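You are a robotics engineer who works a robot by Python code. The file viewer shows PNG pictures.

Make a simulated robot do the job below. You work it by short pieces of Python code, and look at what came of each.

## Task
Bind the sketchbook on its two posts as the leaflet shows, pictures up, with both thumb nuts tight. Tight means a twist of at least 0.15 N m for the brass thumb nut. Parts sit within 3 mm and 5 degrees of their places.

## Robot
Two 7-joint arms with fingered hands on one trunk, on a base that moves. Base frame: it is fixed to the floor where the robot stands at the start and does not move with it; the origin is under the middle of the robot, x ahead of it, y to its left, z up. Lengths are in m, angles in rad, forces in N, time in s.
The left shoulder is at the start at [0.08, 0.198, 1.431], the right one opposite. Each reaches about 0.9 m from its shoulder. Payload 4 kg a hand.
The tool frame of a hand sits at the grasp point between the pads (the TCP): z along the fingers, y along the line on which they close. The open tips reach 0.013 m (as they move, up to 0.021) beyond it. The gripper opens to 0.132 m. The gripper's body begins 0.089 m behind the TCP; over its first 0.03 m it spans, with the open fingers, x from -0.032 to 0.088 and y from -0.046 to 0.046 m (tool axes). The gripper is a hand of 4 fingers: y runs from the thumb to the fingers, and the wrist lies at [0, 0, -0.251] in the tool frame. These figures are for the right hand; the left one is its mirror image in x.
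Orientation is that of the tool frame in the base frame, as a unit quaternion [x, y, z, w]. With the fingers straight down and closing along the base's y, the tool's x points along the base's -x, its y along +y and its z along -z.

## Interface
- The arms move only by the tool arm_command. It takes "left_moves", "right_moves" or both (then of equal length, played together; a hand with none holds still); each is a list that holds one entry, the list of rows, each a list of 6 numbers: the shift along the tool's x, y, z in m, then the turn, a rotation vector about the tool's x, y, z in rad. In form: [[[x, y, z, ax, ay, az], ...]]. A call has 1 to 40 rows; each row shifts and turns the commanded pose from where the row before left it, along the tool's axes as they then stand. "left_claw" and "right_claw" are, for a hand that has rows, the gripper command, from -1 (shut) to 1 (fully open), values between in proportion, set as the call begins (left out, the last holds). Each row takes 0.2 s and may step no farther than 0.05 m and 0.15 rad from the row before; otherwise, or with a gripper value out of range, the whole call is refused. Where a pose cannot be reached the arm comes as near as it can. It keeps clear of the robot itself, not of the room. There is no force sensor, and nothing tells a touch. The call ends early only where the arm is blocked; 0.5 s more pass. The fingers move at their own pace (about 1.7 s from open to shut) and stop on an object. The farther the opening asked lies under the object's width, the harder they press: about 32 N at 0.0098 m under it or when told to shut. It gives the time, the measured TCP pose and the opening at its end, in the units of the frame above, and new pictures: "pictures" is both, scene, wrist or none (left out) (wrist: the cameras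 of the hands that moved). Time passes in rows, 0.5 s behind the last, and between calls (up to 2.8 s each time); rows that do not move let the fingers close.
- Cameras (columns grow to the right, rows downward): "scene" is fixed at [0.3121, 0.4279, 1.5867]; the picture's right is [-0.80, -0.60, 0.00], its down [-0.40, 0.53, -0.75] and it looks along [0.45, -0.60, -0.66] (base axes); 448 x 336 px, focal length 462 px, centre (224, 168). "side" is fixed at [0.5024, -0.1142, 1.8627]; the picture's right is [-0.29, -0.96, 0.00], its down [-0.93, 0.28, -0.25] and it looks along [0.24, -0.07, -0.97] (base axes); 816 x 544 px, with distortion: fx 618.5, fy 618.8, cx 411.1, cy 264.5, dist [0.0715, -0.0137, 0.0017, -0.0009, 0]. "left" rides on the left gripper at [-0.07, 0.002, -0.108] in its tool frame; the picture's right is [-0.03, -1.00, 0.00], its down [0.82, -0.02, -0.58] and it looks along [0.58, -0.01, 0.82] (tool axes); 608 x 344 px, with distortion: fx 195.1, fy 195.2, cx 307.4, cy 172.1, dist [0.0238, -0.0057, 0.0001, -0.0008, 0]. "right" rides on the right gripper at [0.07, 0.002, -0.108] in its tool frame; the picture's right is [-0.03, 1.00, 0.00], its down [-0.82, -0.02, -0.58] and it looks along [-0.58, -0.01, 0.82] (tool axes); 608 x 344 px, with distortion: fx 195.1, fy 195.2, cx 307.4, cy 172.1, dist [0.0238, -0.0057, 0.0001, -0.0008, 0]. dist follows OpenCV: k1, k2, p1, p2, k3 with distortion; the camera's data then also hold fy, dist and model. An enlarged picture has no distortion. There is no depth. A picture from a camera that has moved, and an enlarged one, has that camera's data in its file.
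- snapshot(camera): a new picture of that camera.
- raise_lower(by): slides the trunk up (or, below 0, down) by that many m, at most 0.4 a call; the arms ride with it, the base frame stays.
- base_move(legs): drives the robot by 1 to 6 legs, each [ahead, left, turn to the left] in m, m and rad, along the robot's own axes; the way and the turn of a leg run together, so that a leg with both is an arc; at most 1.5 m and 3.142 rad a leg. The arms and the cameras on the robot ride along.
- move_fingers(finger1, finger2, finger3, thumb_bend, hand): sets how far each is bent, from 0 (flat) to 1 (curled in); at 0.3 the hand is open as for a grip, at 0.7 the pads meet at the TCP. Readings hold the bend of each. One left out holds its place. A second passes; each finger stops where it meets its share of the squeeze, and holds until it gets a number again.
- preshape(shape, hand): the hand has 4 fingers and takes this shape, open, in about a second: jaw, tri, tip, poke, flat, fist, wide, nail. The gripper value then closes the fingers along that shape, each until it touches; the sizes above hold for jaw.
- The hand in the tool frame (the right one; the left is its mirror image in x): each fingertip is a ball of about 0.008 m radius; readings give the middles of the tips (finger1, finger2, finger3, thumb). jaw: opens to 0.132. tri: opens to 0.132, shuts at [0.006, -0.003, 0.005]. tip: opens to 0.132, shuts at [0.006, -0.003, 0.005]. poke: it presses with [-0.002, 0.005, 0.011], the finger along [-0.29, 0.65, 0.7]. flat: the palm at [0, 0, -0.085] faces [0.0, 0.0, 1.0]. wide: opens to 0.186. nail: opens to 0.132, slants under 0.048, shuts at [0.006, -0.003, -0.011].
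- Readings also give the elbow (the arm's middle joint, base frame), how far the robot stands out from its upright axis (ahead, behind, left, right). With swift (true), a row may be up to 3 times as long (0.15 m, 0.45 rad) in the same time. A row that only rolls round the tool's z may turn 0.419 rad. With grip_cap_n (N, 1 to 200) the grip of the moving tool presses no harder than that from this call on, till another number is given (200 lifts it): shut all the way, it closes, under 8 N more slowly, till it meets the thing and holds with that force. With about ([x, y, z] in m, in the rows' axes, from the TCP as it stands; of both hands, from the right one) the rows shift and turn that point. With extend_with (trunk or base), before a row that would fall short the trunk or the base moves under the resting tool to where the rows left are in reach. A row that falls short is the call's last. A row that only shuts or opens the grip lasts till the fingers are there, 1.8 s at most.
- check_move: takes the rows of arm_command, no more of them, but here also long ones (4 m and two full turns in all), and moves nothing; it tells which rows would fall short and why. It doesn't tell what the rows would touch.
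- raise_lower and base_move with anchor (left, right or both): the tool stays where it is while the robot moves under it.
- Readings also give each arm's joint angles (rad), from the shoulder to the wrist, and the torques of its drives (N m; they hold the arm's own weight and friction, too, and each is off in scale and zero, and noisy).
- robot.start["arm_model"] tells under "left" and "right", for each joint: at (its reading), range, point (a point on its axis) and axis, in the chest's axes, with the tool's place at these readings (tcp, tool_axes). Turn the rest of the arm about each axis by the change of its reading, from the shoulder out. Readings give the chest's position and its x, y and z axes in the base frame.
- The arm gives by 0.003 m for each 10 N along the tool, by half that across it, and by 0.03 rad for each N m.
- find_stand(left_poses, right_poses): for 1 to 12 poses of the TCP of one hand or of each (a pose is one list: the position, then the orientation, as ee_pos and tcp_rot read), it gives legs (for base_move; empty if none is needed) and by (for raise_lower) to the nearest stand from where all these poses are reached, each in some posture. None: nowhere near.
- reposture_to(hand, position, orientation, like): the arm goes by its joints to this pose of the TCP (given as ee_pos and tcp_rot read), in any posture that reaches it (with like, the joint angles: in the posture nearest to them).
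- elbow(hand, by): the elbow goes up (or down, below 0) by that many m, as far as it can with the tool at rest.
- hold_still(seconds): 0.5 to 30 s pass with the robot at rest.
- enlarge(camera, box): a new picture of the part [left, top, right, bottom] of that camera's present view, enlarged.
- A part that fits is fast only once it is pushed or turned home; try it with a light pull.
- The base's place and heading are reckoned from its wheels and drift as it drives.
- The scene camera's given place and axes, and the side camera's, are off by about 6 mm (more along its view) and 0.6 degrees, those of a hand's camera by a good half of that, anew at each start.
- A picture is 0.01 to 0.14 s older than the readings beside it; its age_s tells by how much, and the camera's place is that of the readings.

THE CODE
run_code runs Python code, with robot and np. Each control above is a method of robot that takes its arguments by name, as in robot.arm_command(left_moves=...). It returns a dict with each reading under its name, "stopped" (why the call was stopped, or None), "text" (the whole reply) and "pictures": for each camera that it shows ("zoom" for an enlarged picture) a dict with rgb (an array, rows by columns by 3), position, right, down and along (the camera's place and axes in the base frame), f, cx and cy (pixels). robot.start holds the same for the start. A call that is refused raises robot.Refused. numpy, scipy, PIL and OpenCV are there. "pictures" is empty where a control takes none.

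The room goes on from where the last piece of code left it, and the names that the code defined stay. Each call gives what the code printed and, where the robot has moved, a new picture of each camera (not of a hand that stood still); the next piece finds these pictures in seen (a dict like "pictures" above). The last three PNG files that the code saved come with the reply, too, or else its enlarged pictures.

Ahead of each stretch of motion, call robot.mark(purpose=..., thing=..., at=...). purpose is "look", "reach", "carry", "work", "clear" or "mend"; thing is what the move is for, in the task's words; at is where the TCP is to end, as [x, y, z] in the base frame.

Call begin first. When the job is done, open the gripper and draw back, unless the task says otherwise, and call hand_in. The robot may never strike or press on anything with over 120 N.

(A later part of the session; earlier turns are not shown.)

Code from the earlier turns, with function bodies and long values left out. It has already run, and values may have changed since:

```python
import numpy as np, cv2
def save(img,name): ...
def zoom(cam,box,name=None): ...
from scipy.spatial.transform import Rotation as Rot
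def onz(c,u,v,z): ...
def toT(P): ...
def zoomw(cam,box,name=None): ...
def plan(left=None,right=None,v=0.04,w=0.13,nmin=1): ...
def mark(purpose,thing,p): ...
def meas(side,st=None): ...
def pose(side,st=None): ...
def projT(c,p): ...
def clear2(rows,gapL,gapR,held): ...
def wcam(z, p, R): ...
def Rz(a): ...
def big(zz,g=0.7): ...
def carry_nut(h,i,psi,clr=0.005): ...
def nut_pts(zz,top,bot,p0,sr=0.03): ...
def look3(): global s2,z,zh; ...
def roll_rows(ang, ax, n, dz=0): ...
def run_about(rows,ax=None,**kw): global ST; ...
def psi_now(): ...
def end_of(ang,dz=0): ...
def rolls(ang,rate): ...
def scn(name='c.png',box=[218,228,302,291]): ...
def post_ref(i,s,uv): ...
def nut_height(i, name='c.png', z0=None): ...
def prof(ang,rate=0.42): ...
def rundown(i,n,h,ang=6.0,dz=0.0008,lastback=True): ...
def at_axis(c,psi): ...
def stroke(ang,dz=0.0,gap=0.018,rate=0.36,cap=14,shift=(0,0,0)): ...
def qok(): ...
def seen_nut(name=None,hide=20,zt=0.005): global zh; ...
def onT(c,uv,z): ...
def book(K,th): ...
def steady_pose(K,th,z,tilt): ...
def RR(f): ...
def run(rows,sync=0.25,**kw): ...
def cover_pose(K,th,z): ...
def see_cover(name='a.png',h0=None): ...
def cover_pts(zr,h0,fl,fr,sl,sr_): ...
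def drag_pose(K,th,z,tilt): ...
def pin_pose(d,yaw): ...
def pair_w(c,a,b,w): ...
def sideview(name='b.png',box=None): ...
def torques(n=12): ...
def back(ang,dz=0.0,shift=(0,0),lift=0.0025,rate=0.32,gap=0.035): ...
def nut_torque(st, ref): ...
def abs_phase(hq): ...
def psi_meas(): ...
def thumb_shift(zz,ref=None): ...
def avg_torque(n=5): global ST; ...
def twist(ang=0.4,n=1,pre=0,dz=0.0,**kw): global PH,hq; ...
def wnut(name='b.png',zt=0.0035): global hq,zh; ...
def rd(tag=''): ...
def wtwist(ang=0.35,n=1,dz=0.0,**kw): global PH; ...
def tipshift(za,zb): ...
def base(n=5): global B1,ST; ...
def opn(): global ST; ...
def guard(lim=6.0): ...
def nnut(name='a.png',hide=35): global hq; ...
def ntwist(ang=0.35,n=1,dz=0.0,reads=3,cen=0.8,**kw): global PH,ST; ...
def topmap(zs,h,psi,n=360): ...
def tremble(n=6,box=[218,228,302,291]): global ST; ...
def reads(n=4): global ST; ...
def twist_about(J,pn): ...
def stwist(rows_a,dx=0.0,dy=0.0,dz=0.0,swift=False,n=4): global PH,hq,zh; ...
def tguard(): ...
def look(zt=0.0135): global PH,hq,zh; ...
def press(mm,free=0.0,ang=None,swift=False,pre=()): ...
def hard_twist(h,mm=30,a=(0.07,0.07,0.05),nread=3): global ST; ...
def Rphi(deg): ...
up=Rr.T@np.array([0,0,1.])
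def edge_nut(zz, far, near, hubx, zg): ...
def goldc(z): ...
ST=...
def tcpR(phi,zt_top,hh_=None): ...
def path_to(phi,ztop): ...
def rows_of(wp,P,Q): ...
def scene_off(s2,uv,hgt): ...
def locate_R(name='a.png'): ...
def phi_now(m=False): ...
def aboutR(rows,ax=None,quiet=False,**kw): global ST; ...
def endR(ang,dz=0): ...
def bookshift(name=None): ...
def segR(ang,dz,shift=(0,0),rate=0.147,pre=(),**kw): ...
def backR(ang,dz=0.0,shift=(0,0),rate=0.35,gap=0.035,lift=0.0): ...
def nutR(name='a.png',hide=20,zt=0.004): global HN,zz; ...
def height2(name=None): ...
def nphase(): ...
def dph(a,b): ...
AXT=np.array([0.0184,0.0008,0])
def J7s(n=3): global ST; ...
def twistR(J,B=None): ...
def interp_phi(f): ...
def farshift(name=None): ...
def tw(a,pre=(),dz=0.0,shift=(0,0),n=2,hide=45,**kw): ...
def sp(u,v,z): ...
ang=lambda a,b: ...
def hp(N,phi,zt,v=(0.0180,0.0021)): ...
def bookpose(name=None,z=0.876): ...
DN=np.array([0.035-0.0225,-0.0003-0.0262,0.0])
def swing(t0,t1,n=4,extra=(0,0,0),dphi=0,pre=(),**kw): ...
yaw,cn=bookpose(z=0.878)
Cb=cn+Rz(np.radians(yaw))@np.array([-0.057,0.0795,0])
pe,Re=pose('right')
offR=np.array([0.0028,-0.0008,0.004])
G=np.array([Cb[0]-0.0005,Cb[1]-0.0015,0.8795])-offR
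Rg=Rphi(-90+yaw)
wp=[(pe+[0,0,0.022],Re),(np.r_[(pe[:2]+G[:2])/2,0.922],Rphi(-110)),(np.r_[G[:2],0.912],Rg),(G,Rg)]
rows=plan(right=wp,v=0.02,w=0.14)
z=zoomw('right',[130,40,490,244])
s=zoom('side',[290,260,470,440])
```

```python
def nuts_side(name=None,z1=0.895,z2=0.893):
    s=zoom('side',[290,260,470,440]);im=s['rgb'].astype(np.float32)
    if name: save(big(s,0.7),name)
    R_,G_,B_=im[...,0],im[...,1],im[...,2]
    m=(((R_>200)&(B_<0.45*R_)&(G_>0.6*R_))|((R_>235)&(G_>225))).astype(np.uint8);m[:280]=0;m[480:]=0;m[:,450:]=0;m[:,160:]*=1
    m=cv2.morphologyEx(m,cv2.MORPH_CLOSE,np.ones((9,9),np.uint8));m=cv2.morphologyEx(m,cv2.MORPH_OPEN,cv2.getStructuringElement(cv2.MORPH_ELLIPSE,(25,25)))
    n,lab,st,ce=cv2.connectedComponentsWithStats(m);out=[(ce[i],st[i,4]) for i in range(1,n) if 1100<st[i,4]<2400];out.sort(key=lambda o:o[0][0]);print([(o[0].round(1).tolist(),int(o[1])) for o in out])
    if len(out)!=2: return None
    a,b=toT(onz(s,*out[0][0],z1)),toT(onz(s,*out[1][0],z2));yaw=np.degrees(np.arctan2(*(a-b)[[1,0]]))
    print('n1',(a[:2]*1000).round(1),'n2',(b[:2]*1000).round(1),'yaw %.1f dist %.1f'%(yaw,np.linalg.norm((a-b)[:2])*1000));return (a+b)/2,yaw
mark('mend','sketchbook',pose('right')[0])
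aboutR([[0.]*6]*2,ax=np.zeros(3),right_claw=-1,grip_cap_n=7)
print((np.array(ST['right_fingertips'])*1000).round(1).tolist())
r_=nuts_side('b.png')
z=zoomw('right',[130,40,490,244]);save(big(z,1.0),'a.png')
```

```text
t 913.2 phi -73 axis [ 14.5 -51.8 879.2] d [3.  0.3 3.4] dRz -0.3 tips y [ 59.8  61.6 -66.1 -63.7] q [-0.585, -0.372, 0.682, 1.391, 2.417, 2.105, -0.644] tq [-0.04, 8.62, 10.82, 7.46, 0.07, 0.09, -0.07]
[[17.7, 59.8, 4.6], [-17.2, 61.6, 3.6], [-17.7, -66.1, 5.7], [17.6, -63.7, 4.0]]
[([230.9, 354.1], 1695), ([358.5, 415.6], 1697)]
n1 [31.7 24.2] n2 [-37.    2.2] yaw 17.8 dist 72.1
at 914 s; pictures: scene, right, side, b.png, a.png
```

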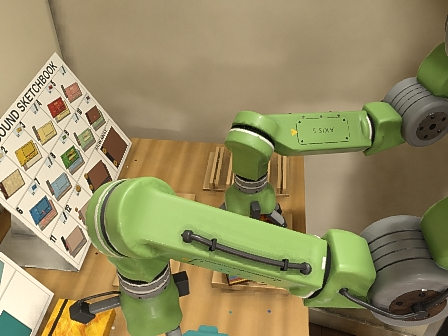

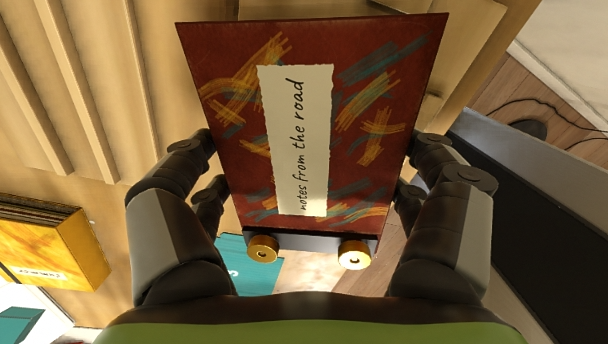

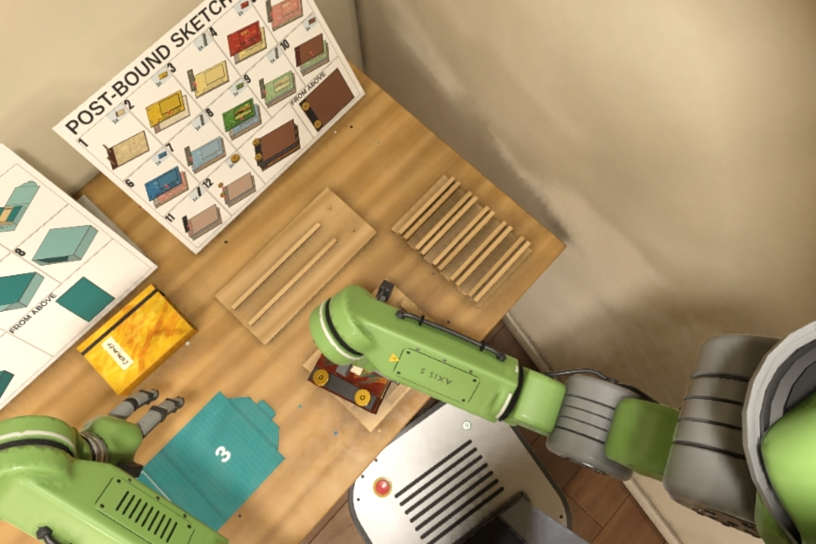

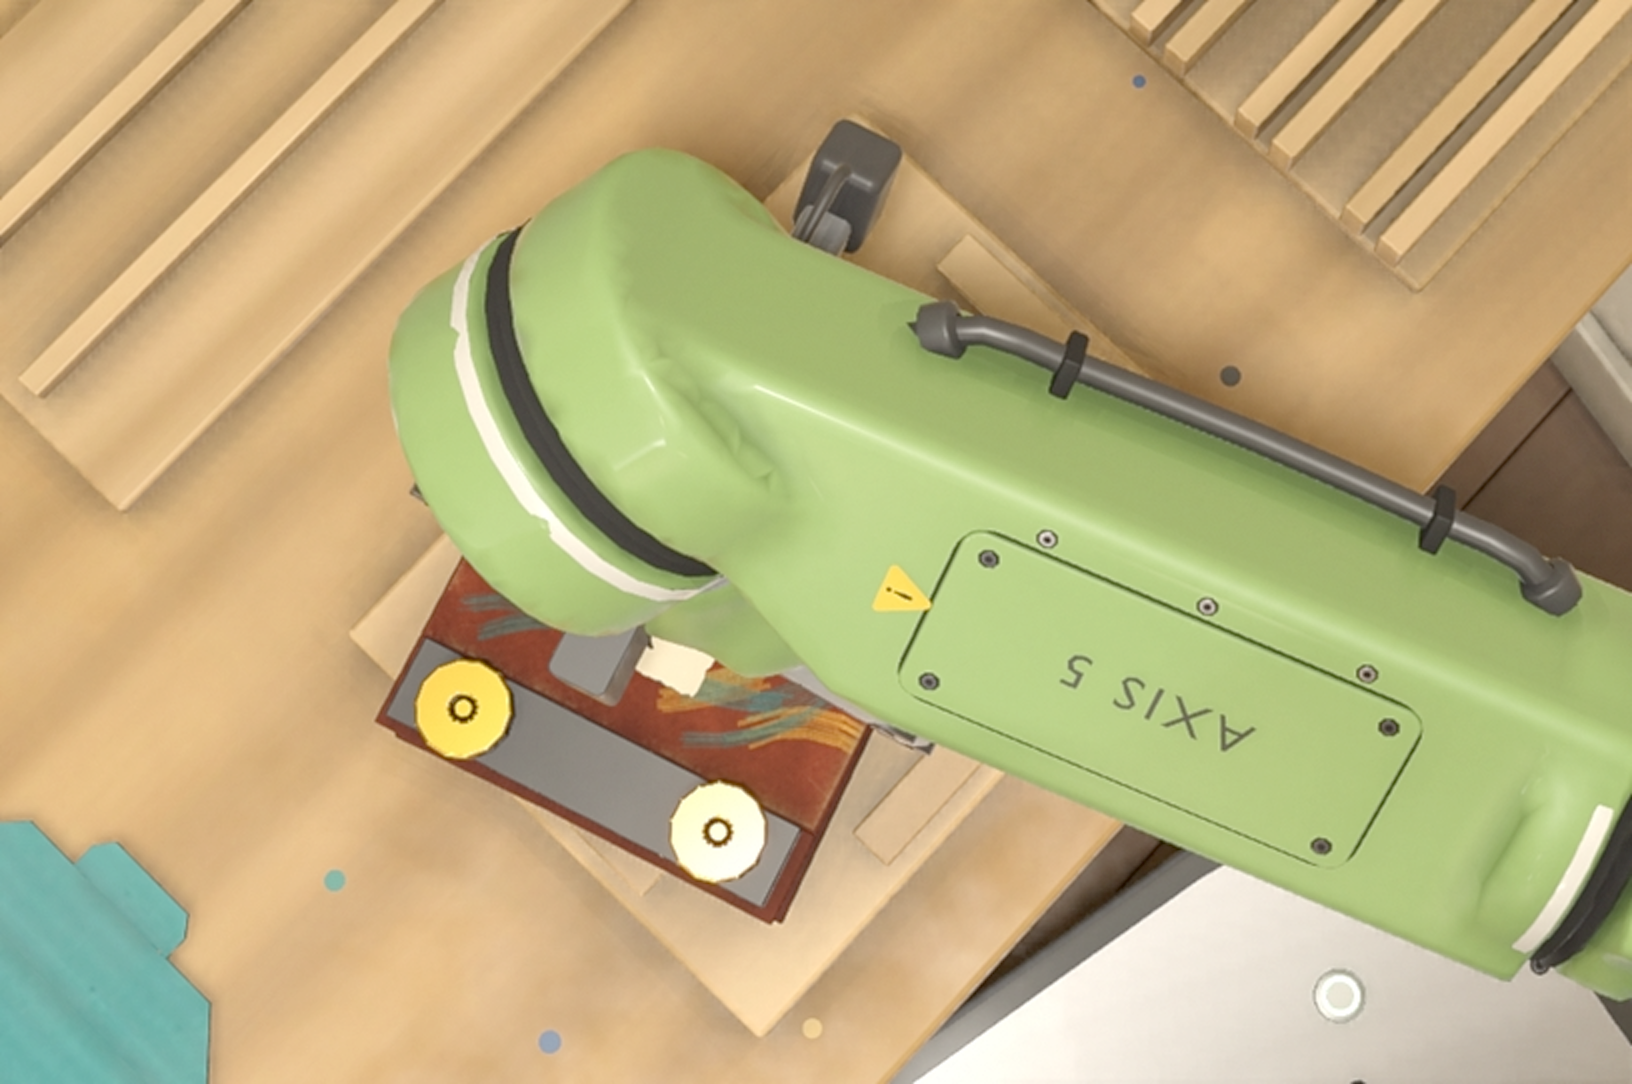

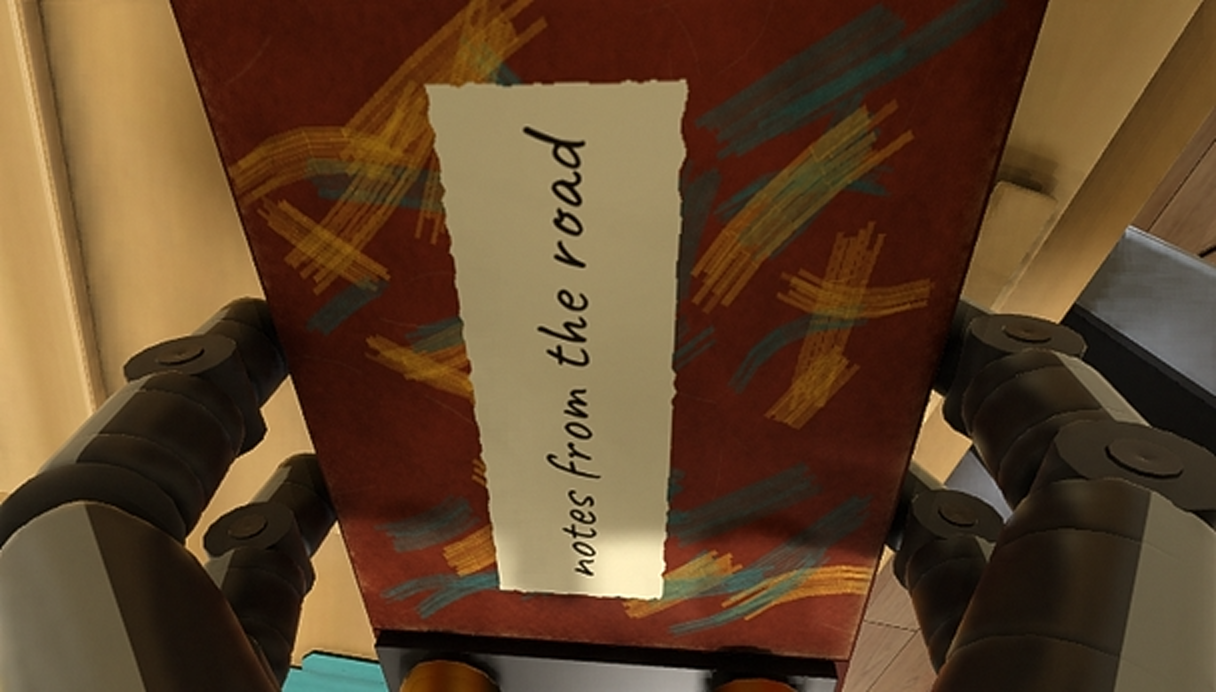

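```python
za=zoomw('right',[160,0,200,40]);zb=zoomw('right',[425,0,465,40]);zc=zoomw('right',[235,222,385,280])
print(za['rgb'].shape,zb['rgb'].shape,zc['rgb'].shape)
save(big(za,0.7),'a.png');save(big(zb,0.7),'b.png');save(big(zc,0.7),'c.png')
```

```text
(346, 608, 3) (346, 608, 3) (346, 608, 3)
at 914 s; pictures: a.png, b.png, c.png
```

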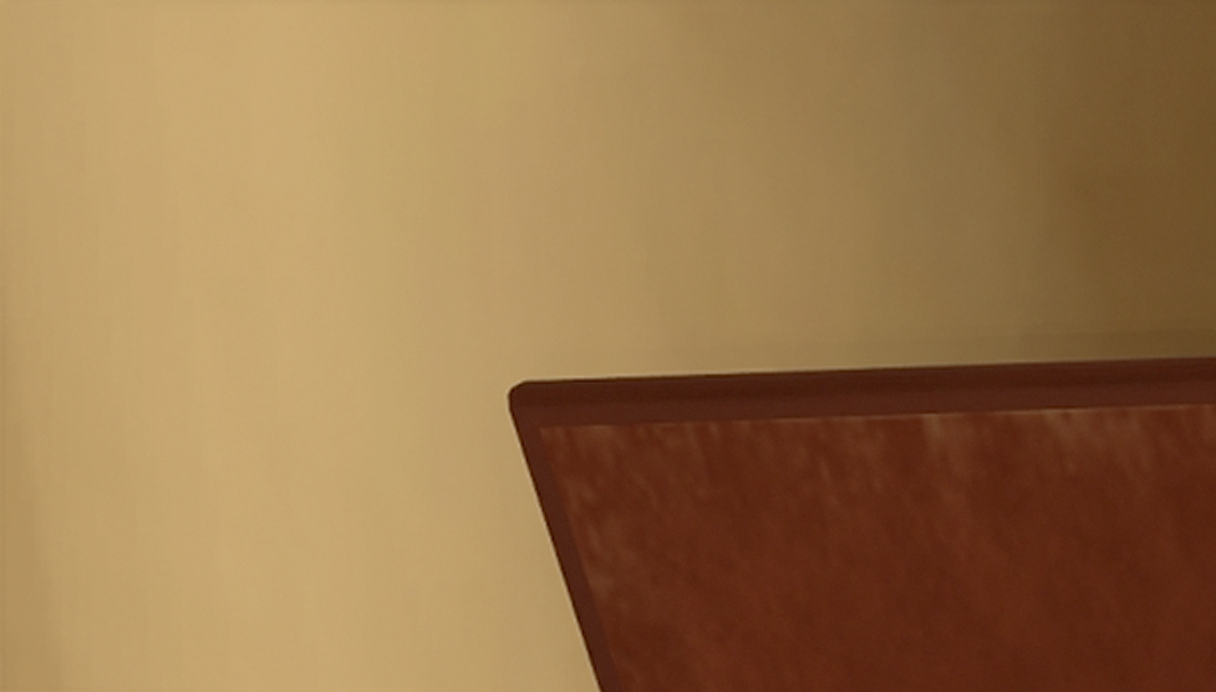

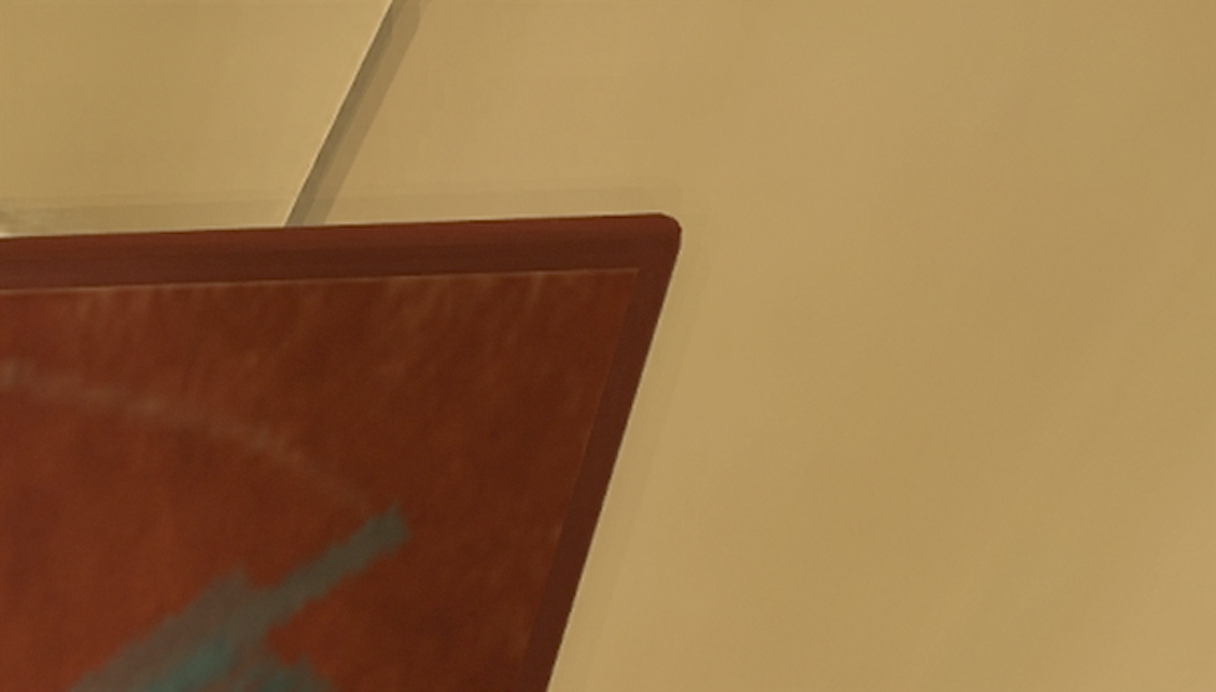

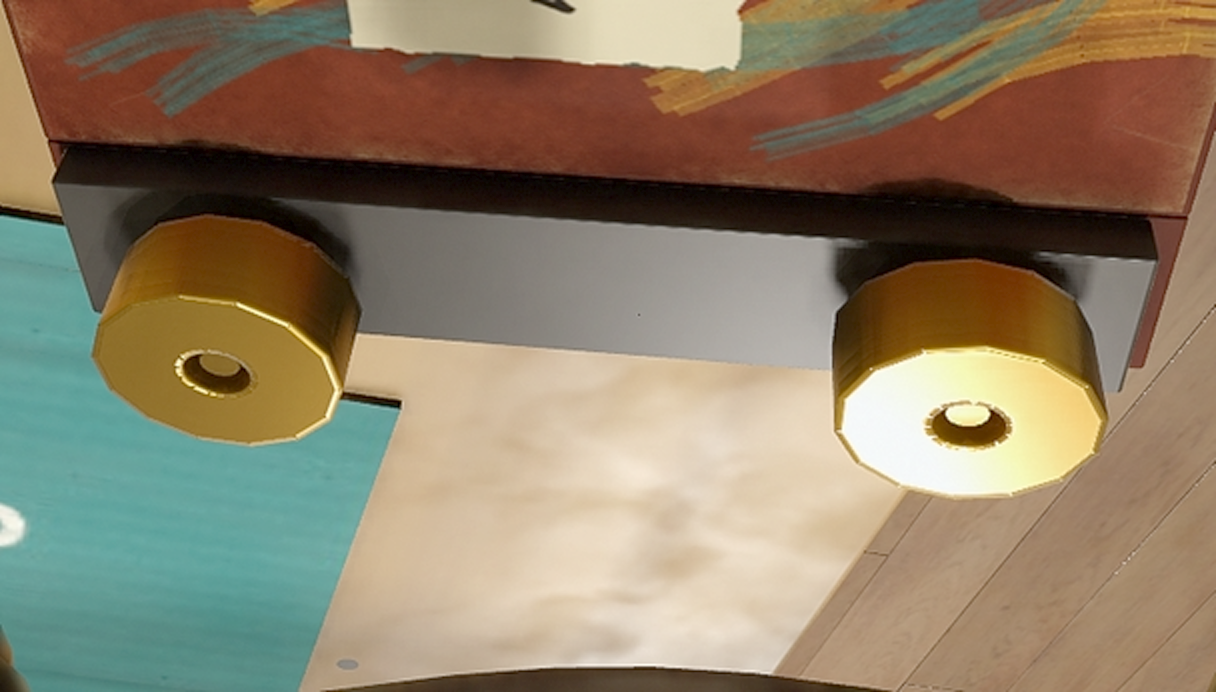

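```python
from scipy.optimize import least_squares
pm,Rm=meas('right')
obs=[(za,(512,403),lambda x:[0.057,x[6],0]),(zb,(680,238),lambda x:[-0.057,x[6],0]),(zc,(217,372),lambda x:[0.036,0,0.0173]),(zc,(967,424),lambda x:[-0.036,0,0.0171]),(zc,(48,142),lambda x:[0.057,x[7],0]),(zc,(1188,216),lambda x:[-0.057,x[7],0])]
def res(x):
    R=Rot.from_rotvec(x[3:6]).as_matrix();out=[]
    for z,uv,f in obs:
        c=wcam(z,pm,Rm);u=projT(c,x[:3]+R@np.array(f(x)));out+=list((u-((np.array(uv)+0.5)/2-0.5))/z['f']*195)
    return np.r_[out,(x[6]+0.1462)*300,(x[7]+0.012)*100]
r=least_squares(res,[-0.003,0.013,0.88,0,0,0.3,-0.1462,-0.012],x_scale=[.001]*3+[.01]*3+[.001]*2);x=r.x
Rb=Rot.from_rotvec(x[3:6]).as_matrix();pb=x[:3];print(r.fun.round(2),(pb*1000).round(1),Rot.from_matrix(Rb).as_euler('ZYX',degrees=True).round(1),x[6:]*1000)
for nm,q in dict(spP=(0.057,0.0125),spM=(-0.057,0.0125),farP=(0.057,-0.1462),farM=(-0.057,-0.1462)).items(): print(nm,'underside',((pb+Rb@[q[0],q[1],-0.0408])*1000).round(1))
```

```text
[-0.1  -0.16 -0.09  0.12 -0.07 -0.17  0.37  0.38  0.29 -0.05 -0.22 -0.12  0.24  0.11] [ -5.1  13.8 885.6] [16.8  5.7  0.2] [-145.3886  -10.8679]
spP underside [ 41.7  41.1 839.4]
spM underside [-66.9   8.4 850.7]
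farP underside [  87.4 -110.9  838.9]
farM underside [ -21.2 -143.6  850.3]
at 914 s; pictures: none, as the robot has not moved
```

```python
k1=pb+Rb@[0.036,0,0.0173];k2=pb+Rb@[-0.036,0,0.0171];print(k1*1000,k2*1000)
ms,ys=nuts_side(None,k1[2],k2[2]);dk=np.r_[((k1+k2)/2-ms)[:2],0];dyaw=np.degrees(np.arctan2(*(k1-k2)[[1,0]]))-ys;print('kin - side',dk*1000,dyaw)
pe,Re=pose('right');pm,Rm=meas('right')
hb=(Rm.T@(pb-pm),Rm.T@Rb)             # book in the hand
def hand_for(pbk,Rbk):
    Rh=Rbk@hb[1].T;ph=pbk-Rh@hb[0];dR=Rh@Rm.T
    return pe+(ph-pm),dR@Re
Rt_b=Rz(np.radians(-0.5+dyaw));pt_b=np.array([-0.0006,0.0003,0.8745])+dk
up=hand_for(pt_b+[0,0,0.0075],Rt_b)
rows=plan(right=[up],v=0.005,w=0.05);print(len(rows['right']),robot.check_move(right_moves=[rows['right']])['text'][:60],up[0],pe)
mark('mend','sketchbook',up[0])
run(rows,sync=0.0)
print((np.array(ST['right_fingertips'])*1000).round(1).tolist())
nuts_side('b.png',0.8993,0.8991)
z=zoomw('right',[130,0,490,204]);save(big(z,0.8),'a.png')
z=zoomw('left',[335,160,475,265]);save(big(z,0.9),'c.png')
```

```text
[ 30.8516  24.5974 899.2468] [-37.7654   3.927  906.2094]
[([354.6, 414.5], 1685)]
Traceback (most recent call last):
  File "code348", line 2, in <module>
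    ms,ys=nuts_side(None,k1[2],k2[2]);dk=np.r_[((k1+k2)/2-ms)[:2],0];dyaw=np.degrees(np.arctan2(*(k1-k2)[[1,0]]))-ys;print('kin - side',dk*1000,dyaw)
    ^^^^^
TypeError: cannot unpack non-iterable NoneType object
at 914 s; pictures: 1507_zoom.png
```

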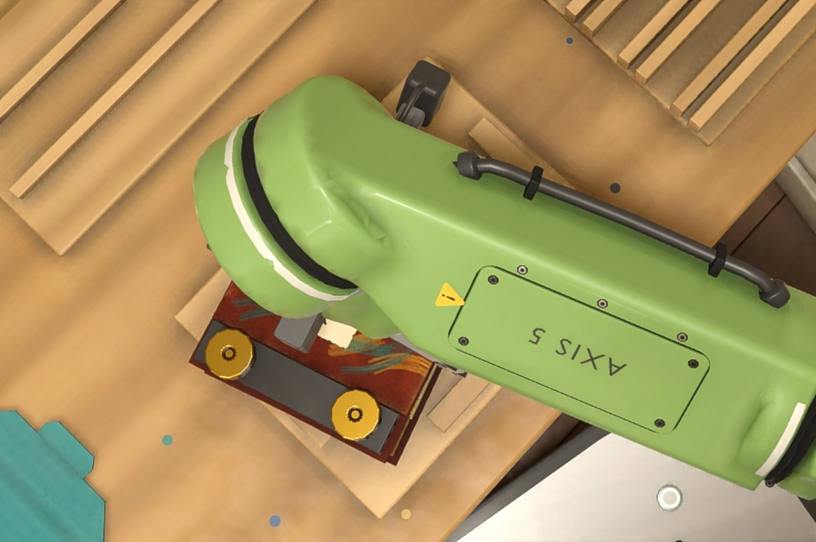

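```python
def nuts_side(name=None,z1=0.895,z2=0.893):
    s=zoom('side',[290,260,470,440]);im=s['rgb'].astype(np.float32)
    if name: save(big(s,0.7),name)
    R_,G_,B_=im[...,0],im[...,1],im[...,2]
    m=(((R_>120)&(B_<0.40*R_)&(G_>0.6*R_)&(G_<R_))|((R_>235)&(G_>225))).astype(np.uint8);m[:280]=0;m[480:]=0;m[:,450:]=0
    m=cv2.morphologyEx(m,cv2.MORPH_CLOSE,np.ones((9,9),np.uint8));m=cv2.morphologyEx(m,cv2.MORPH_OPEN,cv2.getStructuringElement(cv2.MORPH_ELLIPSE,(25,25)))
    n,lab,st,ce=cv2.connectedComponentsWithStats(m);out=[(ce[i],st[i,4]) for i in range(1,n) if 1100<st[i,4]<2400];out.sort(key=lambda o:o[0][0]);print([(o[0].round(1).tolist(),int(o[1])) for o in out])
    if len(out)!=2: return None
    a,b=toT(onz(s,*out[0][0],z1)),toT(onz(s,*out[1][0],z2));yaw=np.degrees(np.arctan2(*(a-b)[[1,0]]))
    print('n1',(a[:2]*1000).round(1),'n2',(b[:2]*1000).round(1),'yaw %.1f dist %.1f'%(yaw,np.linalg.norm((a-b)[:2])*1000));return (a+b)/2,yaw
ms,ys=nuts_side(None,k1[2],k2[2]);dk=np.r_[((k1+k2)/2-ms)[:2],0];dyaw=np.degrees(np.arctan2(*(k1-k2)[[1,0]]))-ys;print('kin - side',dk*1000,dyaw)
assert np.abs(dk).max()<0.003 and abs(dyaw)<1.5
pe,Re=pose('right');pm,Rm=meas('right')
hb=(Rm.T@(pb-pm),Rm.T@Rb)             # book in the hand
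def hand_for(pbk,Rbk):
    Rh=Rbk@hb[1].T;ph=pbk-Rh@hb[0];dR=Rh@Rm.T
    return pe+(ph-pm),dR@Re
Rt_b=Rz(np.radians(-0.5+dyaw));pt_b=np.array([-0.0006,0.0003,0.8745])+dk
up=hand_for(pt_b+[0,0,0.0075],Rt_b)
rows=plan(right=[up],v=0.005,w=0.05);t_=robot.check_move(right_moves=[rows['right']])['text'];print(len(rows['right']),t_[:60],up[0],pe)
assert t_.startswith('every')
mark('mend','sketchbook',up[0])
run(rows,sync=0.0)
print((np.array(ST['right_fingertips'])*1000).round(1).tolist())
nuts_side('b.png',0.8993,0.8991)
z=zoomw('right',[130,0,490,204]);save(big(z,0.8),'a.png')
z=zoomw('left',[335,160,475,265]);save(big(z,0.9),'c.png')
```

```text
[([228.0, 353.7], 1776), ([354.3, 414.2], 1816)]
n1 [32.3 24.9] n2 [-36.1   2.8] yaw 17.9 dist 71.9
kin - side [-1.5672  0.4146  0.    ] -1.1262846355114746
9 every row is in reach
right fingertips at the last pose, as  [-0.0066 -0.068   0.8724] [ 0.0115 -0.0521  0.8758]
right p [-0.0051 -0.0678  0.8775] d [1.5 0.2 5.1] dR [-0.11 -0.07 -0.1 ] gap 0.1062 q [-0.592, -0.489, 0.623, 1.571, 2.447, 1.974, -0.251]
[[18.4, 59.2, 4.5], [-18.1, 58.7, 5.1], [-17.7, -64.0, 5.2], [18.3, -64.6, 3.2]]
[([256.7, 315.5], 1759), ([355.2, 415.6], 1831)]
n1 [35.2  1.3] n2 [-36.3   3.1] yaw -1.4 dist 71.5
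at 917 s; pictures: scene, right, side, b.png, a.png, c.png
```

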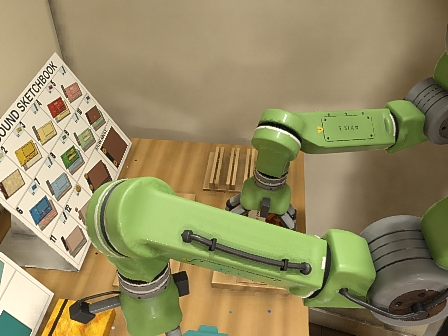

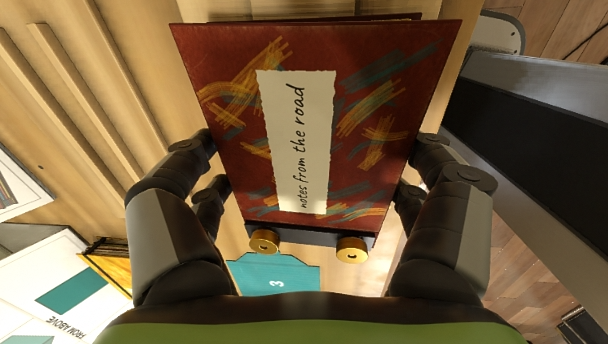

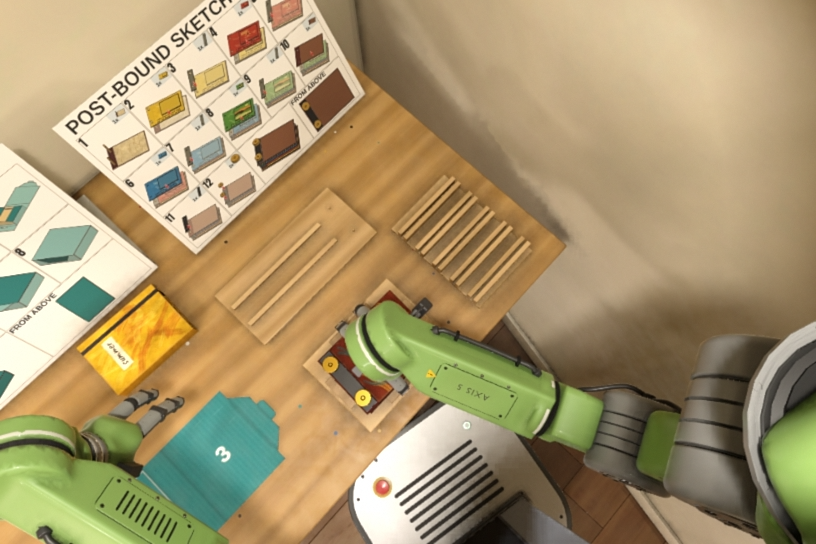

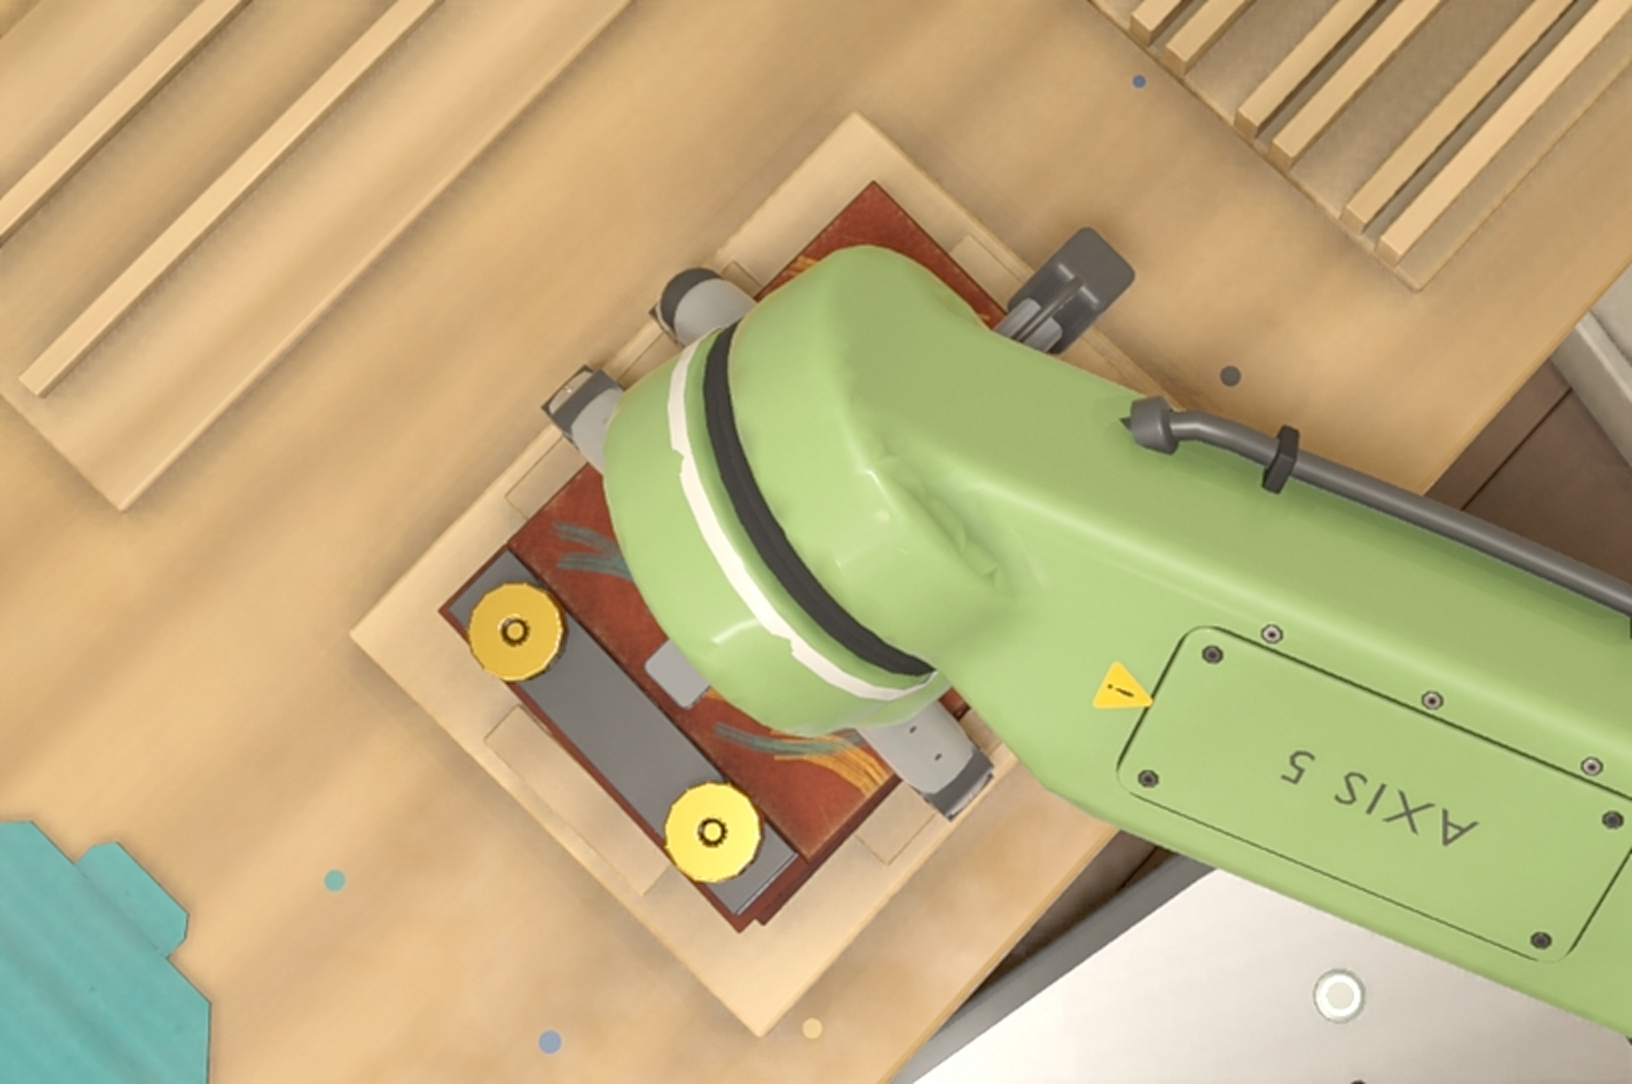

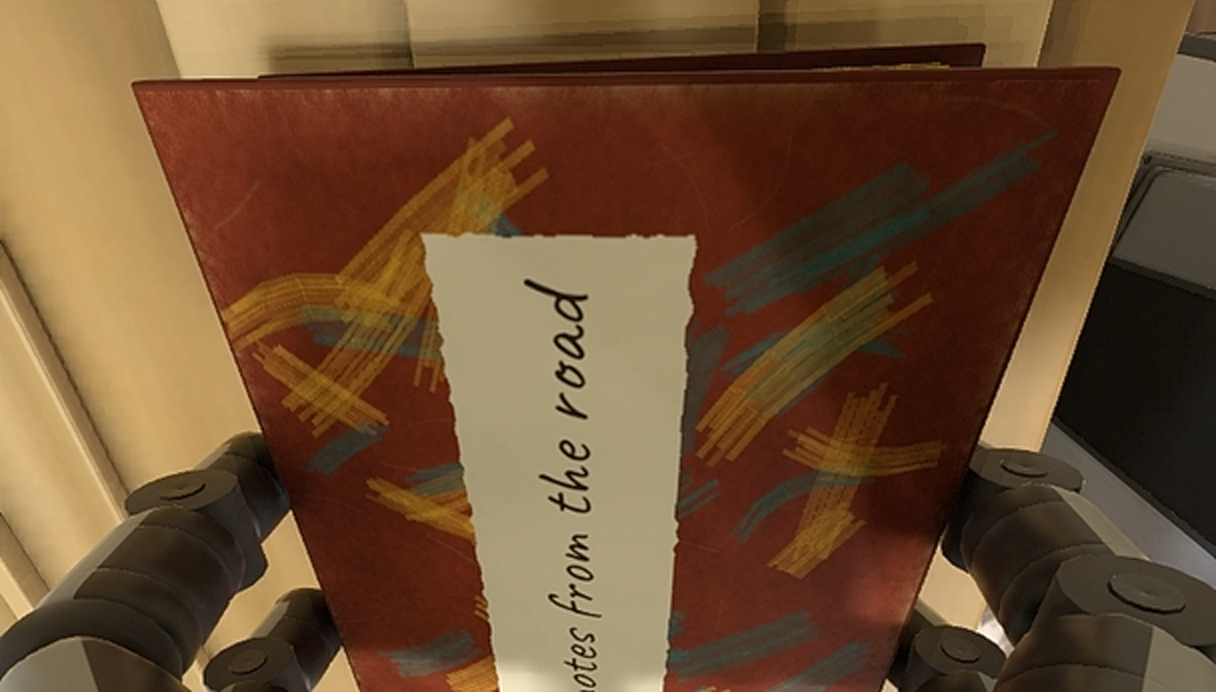

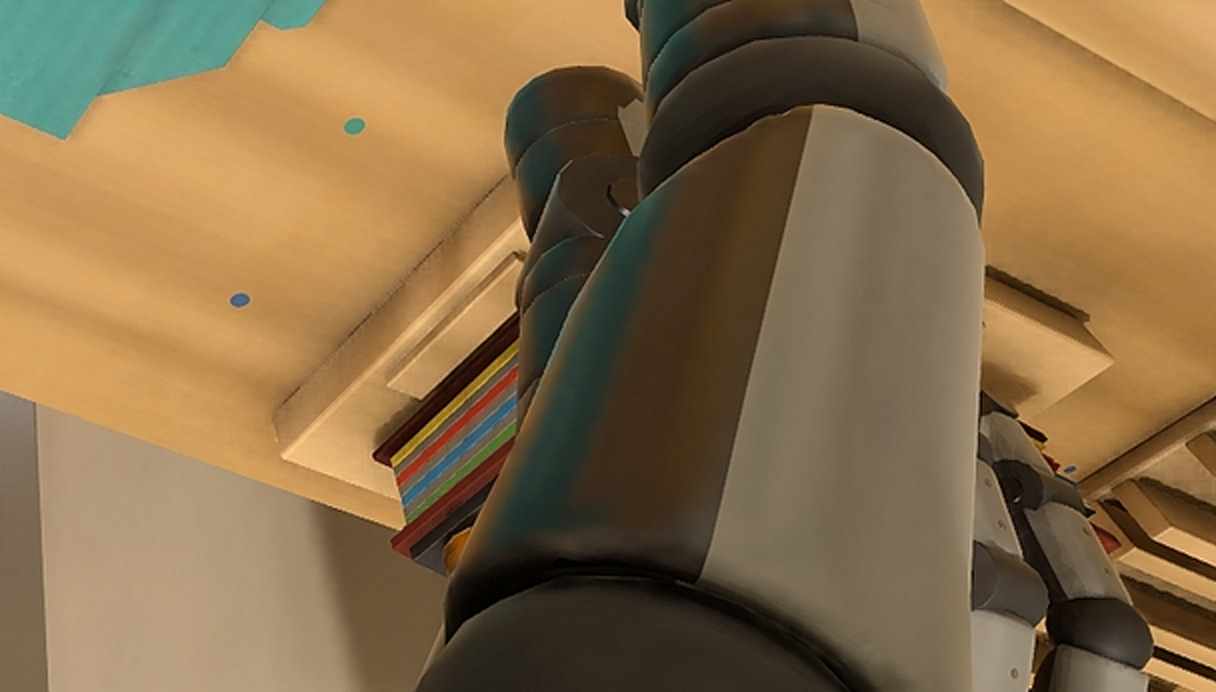

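```python
za=zoomw('right',[155,0,215,40]);zb=zoomw('right',[405,0,470,40]);zc=zoomw('right',[235,215,385,280])
save(big(za,0.7),'a.png');save(big(zb,0.7),'b.png');save(big(zc,0.7),'c.png')
```

```text
at 917 s; pictures: a.png, b.png, c.png
```

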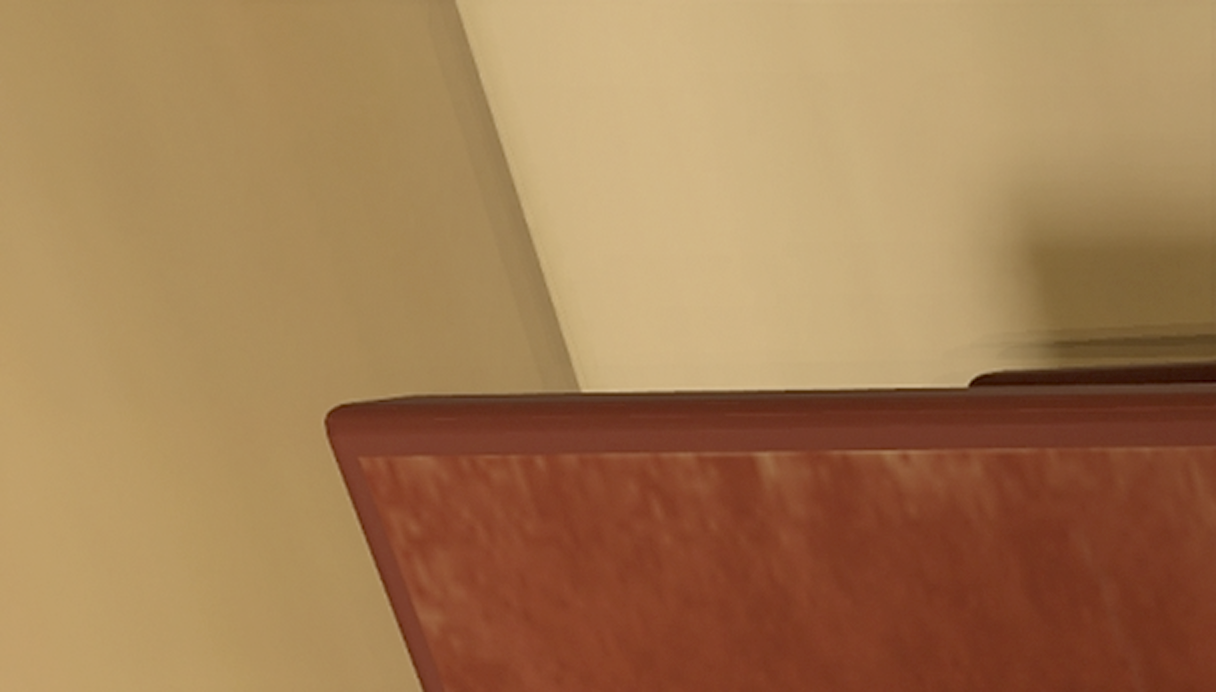

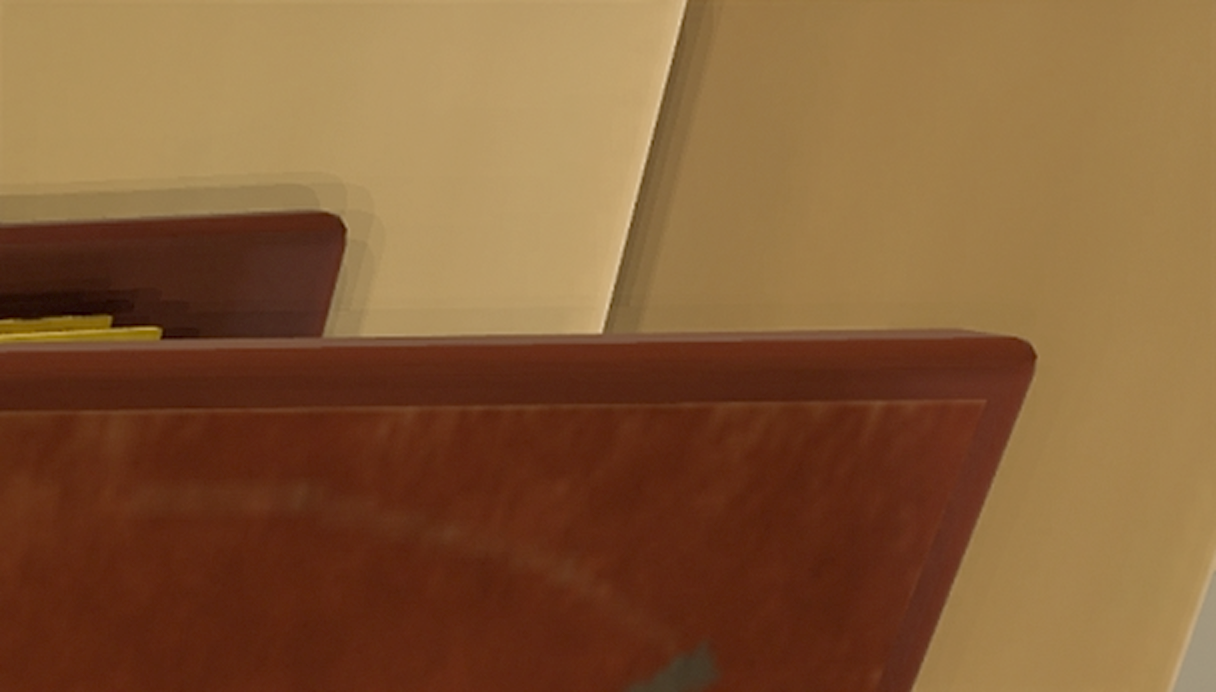

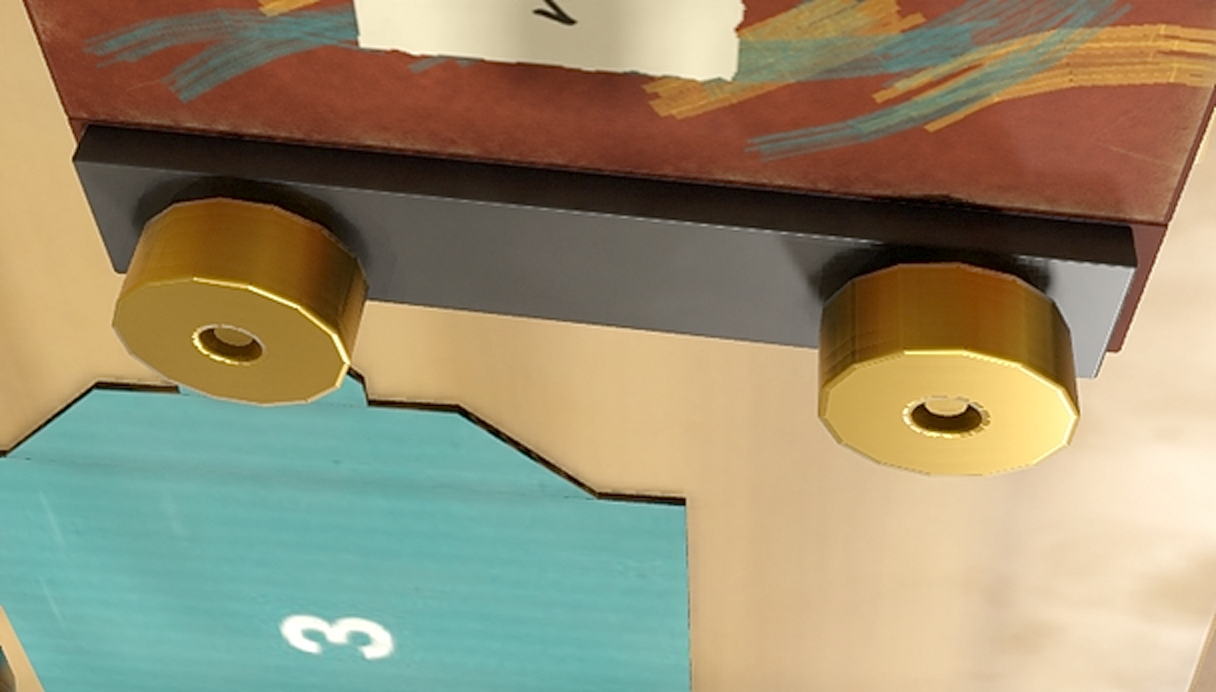

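```python
pm,Rm=meas('right')
obs=[(za,(328,428),lambda x:[0.057,x[6],0]),(zb,(1034,362),lambda x:[-0.057,x[6],0]),(zc,(231,343),lambda x:[0.036,0,0.0173]),(zc,(948,415),lambda x:[-0.036,0,0.0171]),(zc,(70,118),lambda x:[0.057,x[7],0]),(zc,(1167,225),lambda x:[-0.057,x[7],0])]
r=least_squares(res,[0,0,0.88,0,0,0.0,-0.1455,-0.011],x_scale=[.001]*3+[.01]*3+[.001]*2);x=r.x
Rb=Rot.from_rotvec(x[3:6]).as_matrix();pb=x[:3];print(r.fun.round(2),(pb*1000).round(1),Rot.from_matrix(Rb).as_euler('ZYX',degrees=True).round(1),x[6:]*1000)
for nm,q in dict(spP=(0.057,0.0125),spM=(-0.057,0.0125),farP=(0.057,-0.1462),farM=(-0.057,-0.1462)).items(): print(nm,'underside',((pb+Rb@[q[0],q[1],-0.0408])*1000).round(1))
print('back cover far corner px: model',(projT(wcam(zb,pm,Rm),pb+Rb@[-0.057,-0.1455,-0.036])+0.5)*2-0.5,'seen (344,235)')
k1=pb+Rb@[0.036,0,0.0173];k2=pb+Rb@[-0.036,0,0.0171];print(k1*1000,k2*1000);nuts_side(None,k1[2],k2[2])
s=zoom('side',[290,260,470,440])
for nm,(u,v) in dict(spineF1=(521,706),spineF2=(668,873),nearF=(858,832),farXF=(523,515)).items(): print(nm,(toT(onz(s,(u+.5)/2-.5,(v+.5)/2-.5,0.8367))*1000).round(1))
```

```text
[-0.01 -0.05 -0.01  0.02 -0.05 -0.17 -0.06  0.31  0.19  0.17 -0.02 -0.26  0.23  0.13] [ -3.2   1.7 877.2] [-2.3  1.3 -5.5] [-145.4485  -10.6886]
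spP underside [ 53.2   7.9 834.1]
spM underside [-60.7  12.5 836.6]
farP underside [  47.1 -149.9  849.3]
farM underside [ -66.7 -145.3  851.9]
back cover far corner px: model [449.476  269.6829] seen (344,235)
[ 33.2439   1.8513 893.5664] [-38.6846   4.7388 894.9773]
[([256.7, 315.5], 1759), ([355.1, 415.6], 1823)]
n1 [36.1  1.4] n2 [-35.9   3.3] yaw -1.5 dist 72.0
spineF1 [ 29.6  15.5 836.7]
spineF2 [-30.1  20.1 836.7]
nearF [-60.  -22.2 836.7]
farXF [ 65.4 -21.6 836.7]
at 917 s; pictures: 1518_zoom.png, 1519_zoom.png
```

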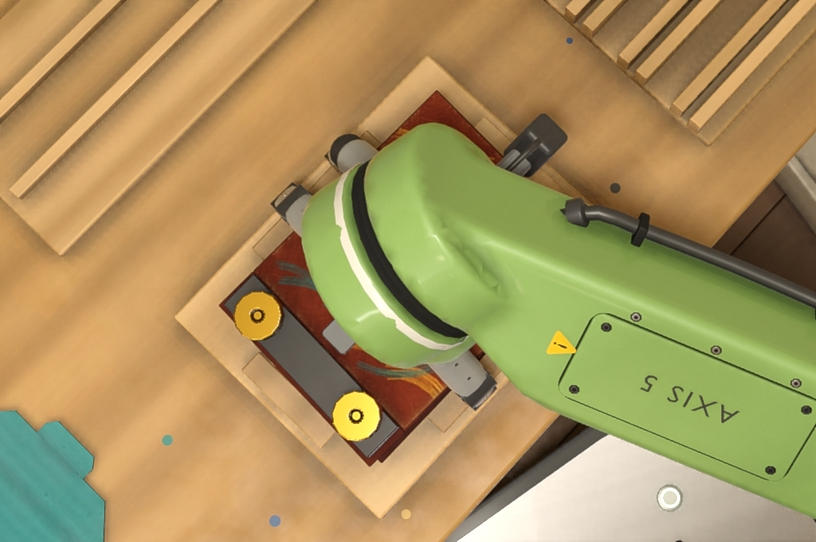

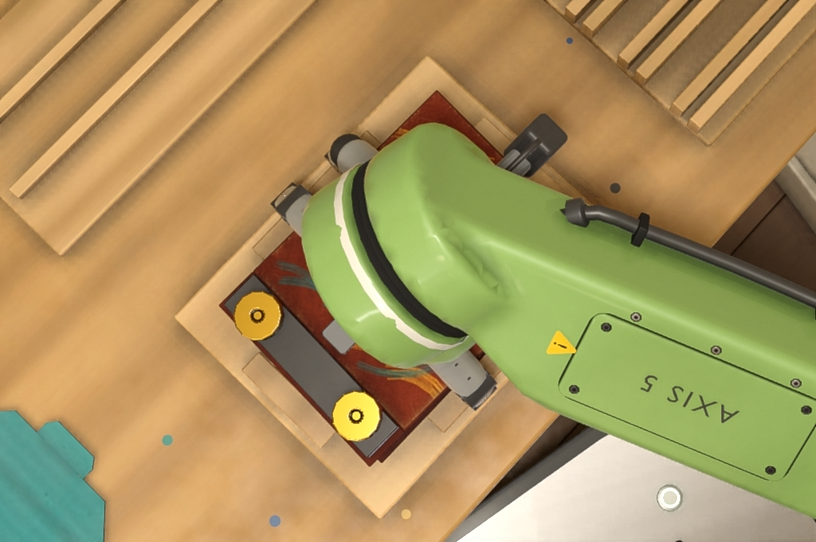

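```python
pe,Re=pose('right');Rn=Rz(np.radians(1.2))@Re
wp=[(pe+[0.0025,0.0034,-0.002],Rn),(pe+[0.0025,0.0032,-0.0115],Rn)]
rows=plan(right=wp,v=0.003,w=0.05);print(len(rows['right']))
mark('mend','sketchbook',wp[-1][0])
run(rows,sync=0.0);print(ST['right_joint torques'])
nuts_side(None,0.8919,0.8917)
z=zoomw('right',[130,0,490,204]);save(big(z,0.8),'a.png')
mark('clear','sketchbook',wp[-1][0])
aboutR([[0.]*6],ax=np.zeros(3),right_claw=1.0)
nuts_side('b.png',0.8919,0.8917)
z=zoomw('left',[335,160,475,265]);save(big(z,0.9),'c.png')
```

```text
7
right p [-0.0007 -0.0676  0.869 ] d [ 3.4 -2.8  8.1] dR [ 0.32 -0.45 -0.25] gap 0.1063 q [-0.586, -0.471, 0.597, 1.555, 2.482, 1.922, -0.246]
[-1.35, 6.94, 9.6, 6.83, 0.54, 0.25, -0.09]
[([254.7, 313.1], 1796), ([355.4, 411.7], 1736)]
n1 [37.9  1.3] n2 [-34.4   1.9] yaw -0.4 dist 72.3
t 920.9 phi -90 axis [ -0.6 -65.6 865.2] d [ 3.6 -0.7  4.3] dRz -0.4 tips y [ 74.1  74.2 -73.4 -73.8] q [-0.593, -0.461, 0.595, 1.539, 2.471, 1.93, -0.243] tq [-0.08, 5.8, 9.29, 7.05, -0.04, 0.06, -0.12]
[([255.4, 313.6], 1779), ([356.6, 411.8], 1710)]
n1 [37.5  1.2] n2 [-34.9   1.5] yaw -0.2 dist 72.3
at 921 s; pictures: scene, right, side, a.png, b.png, c.png
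```

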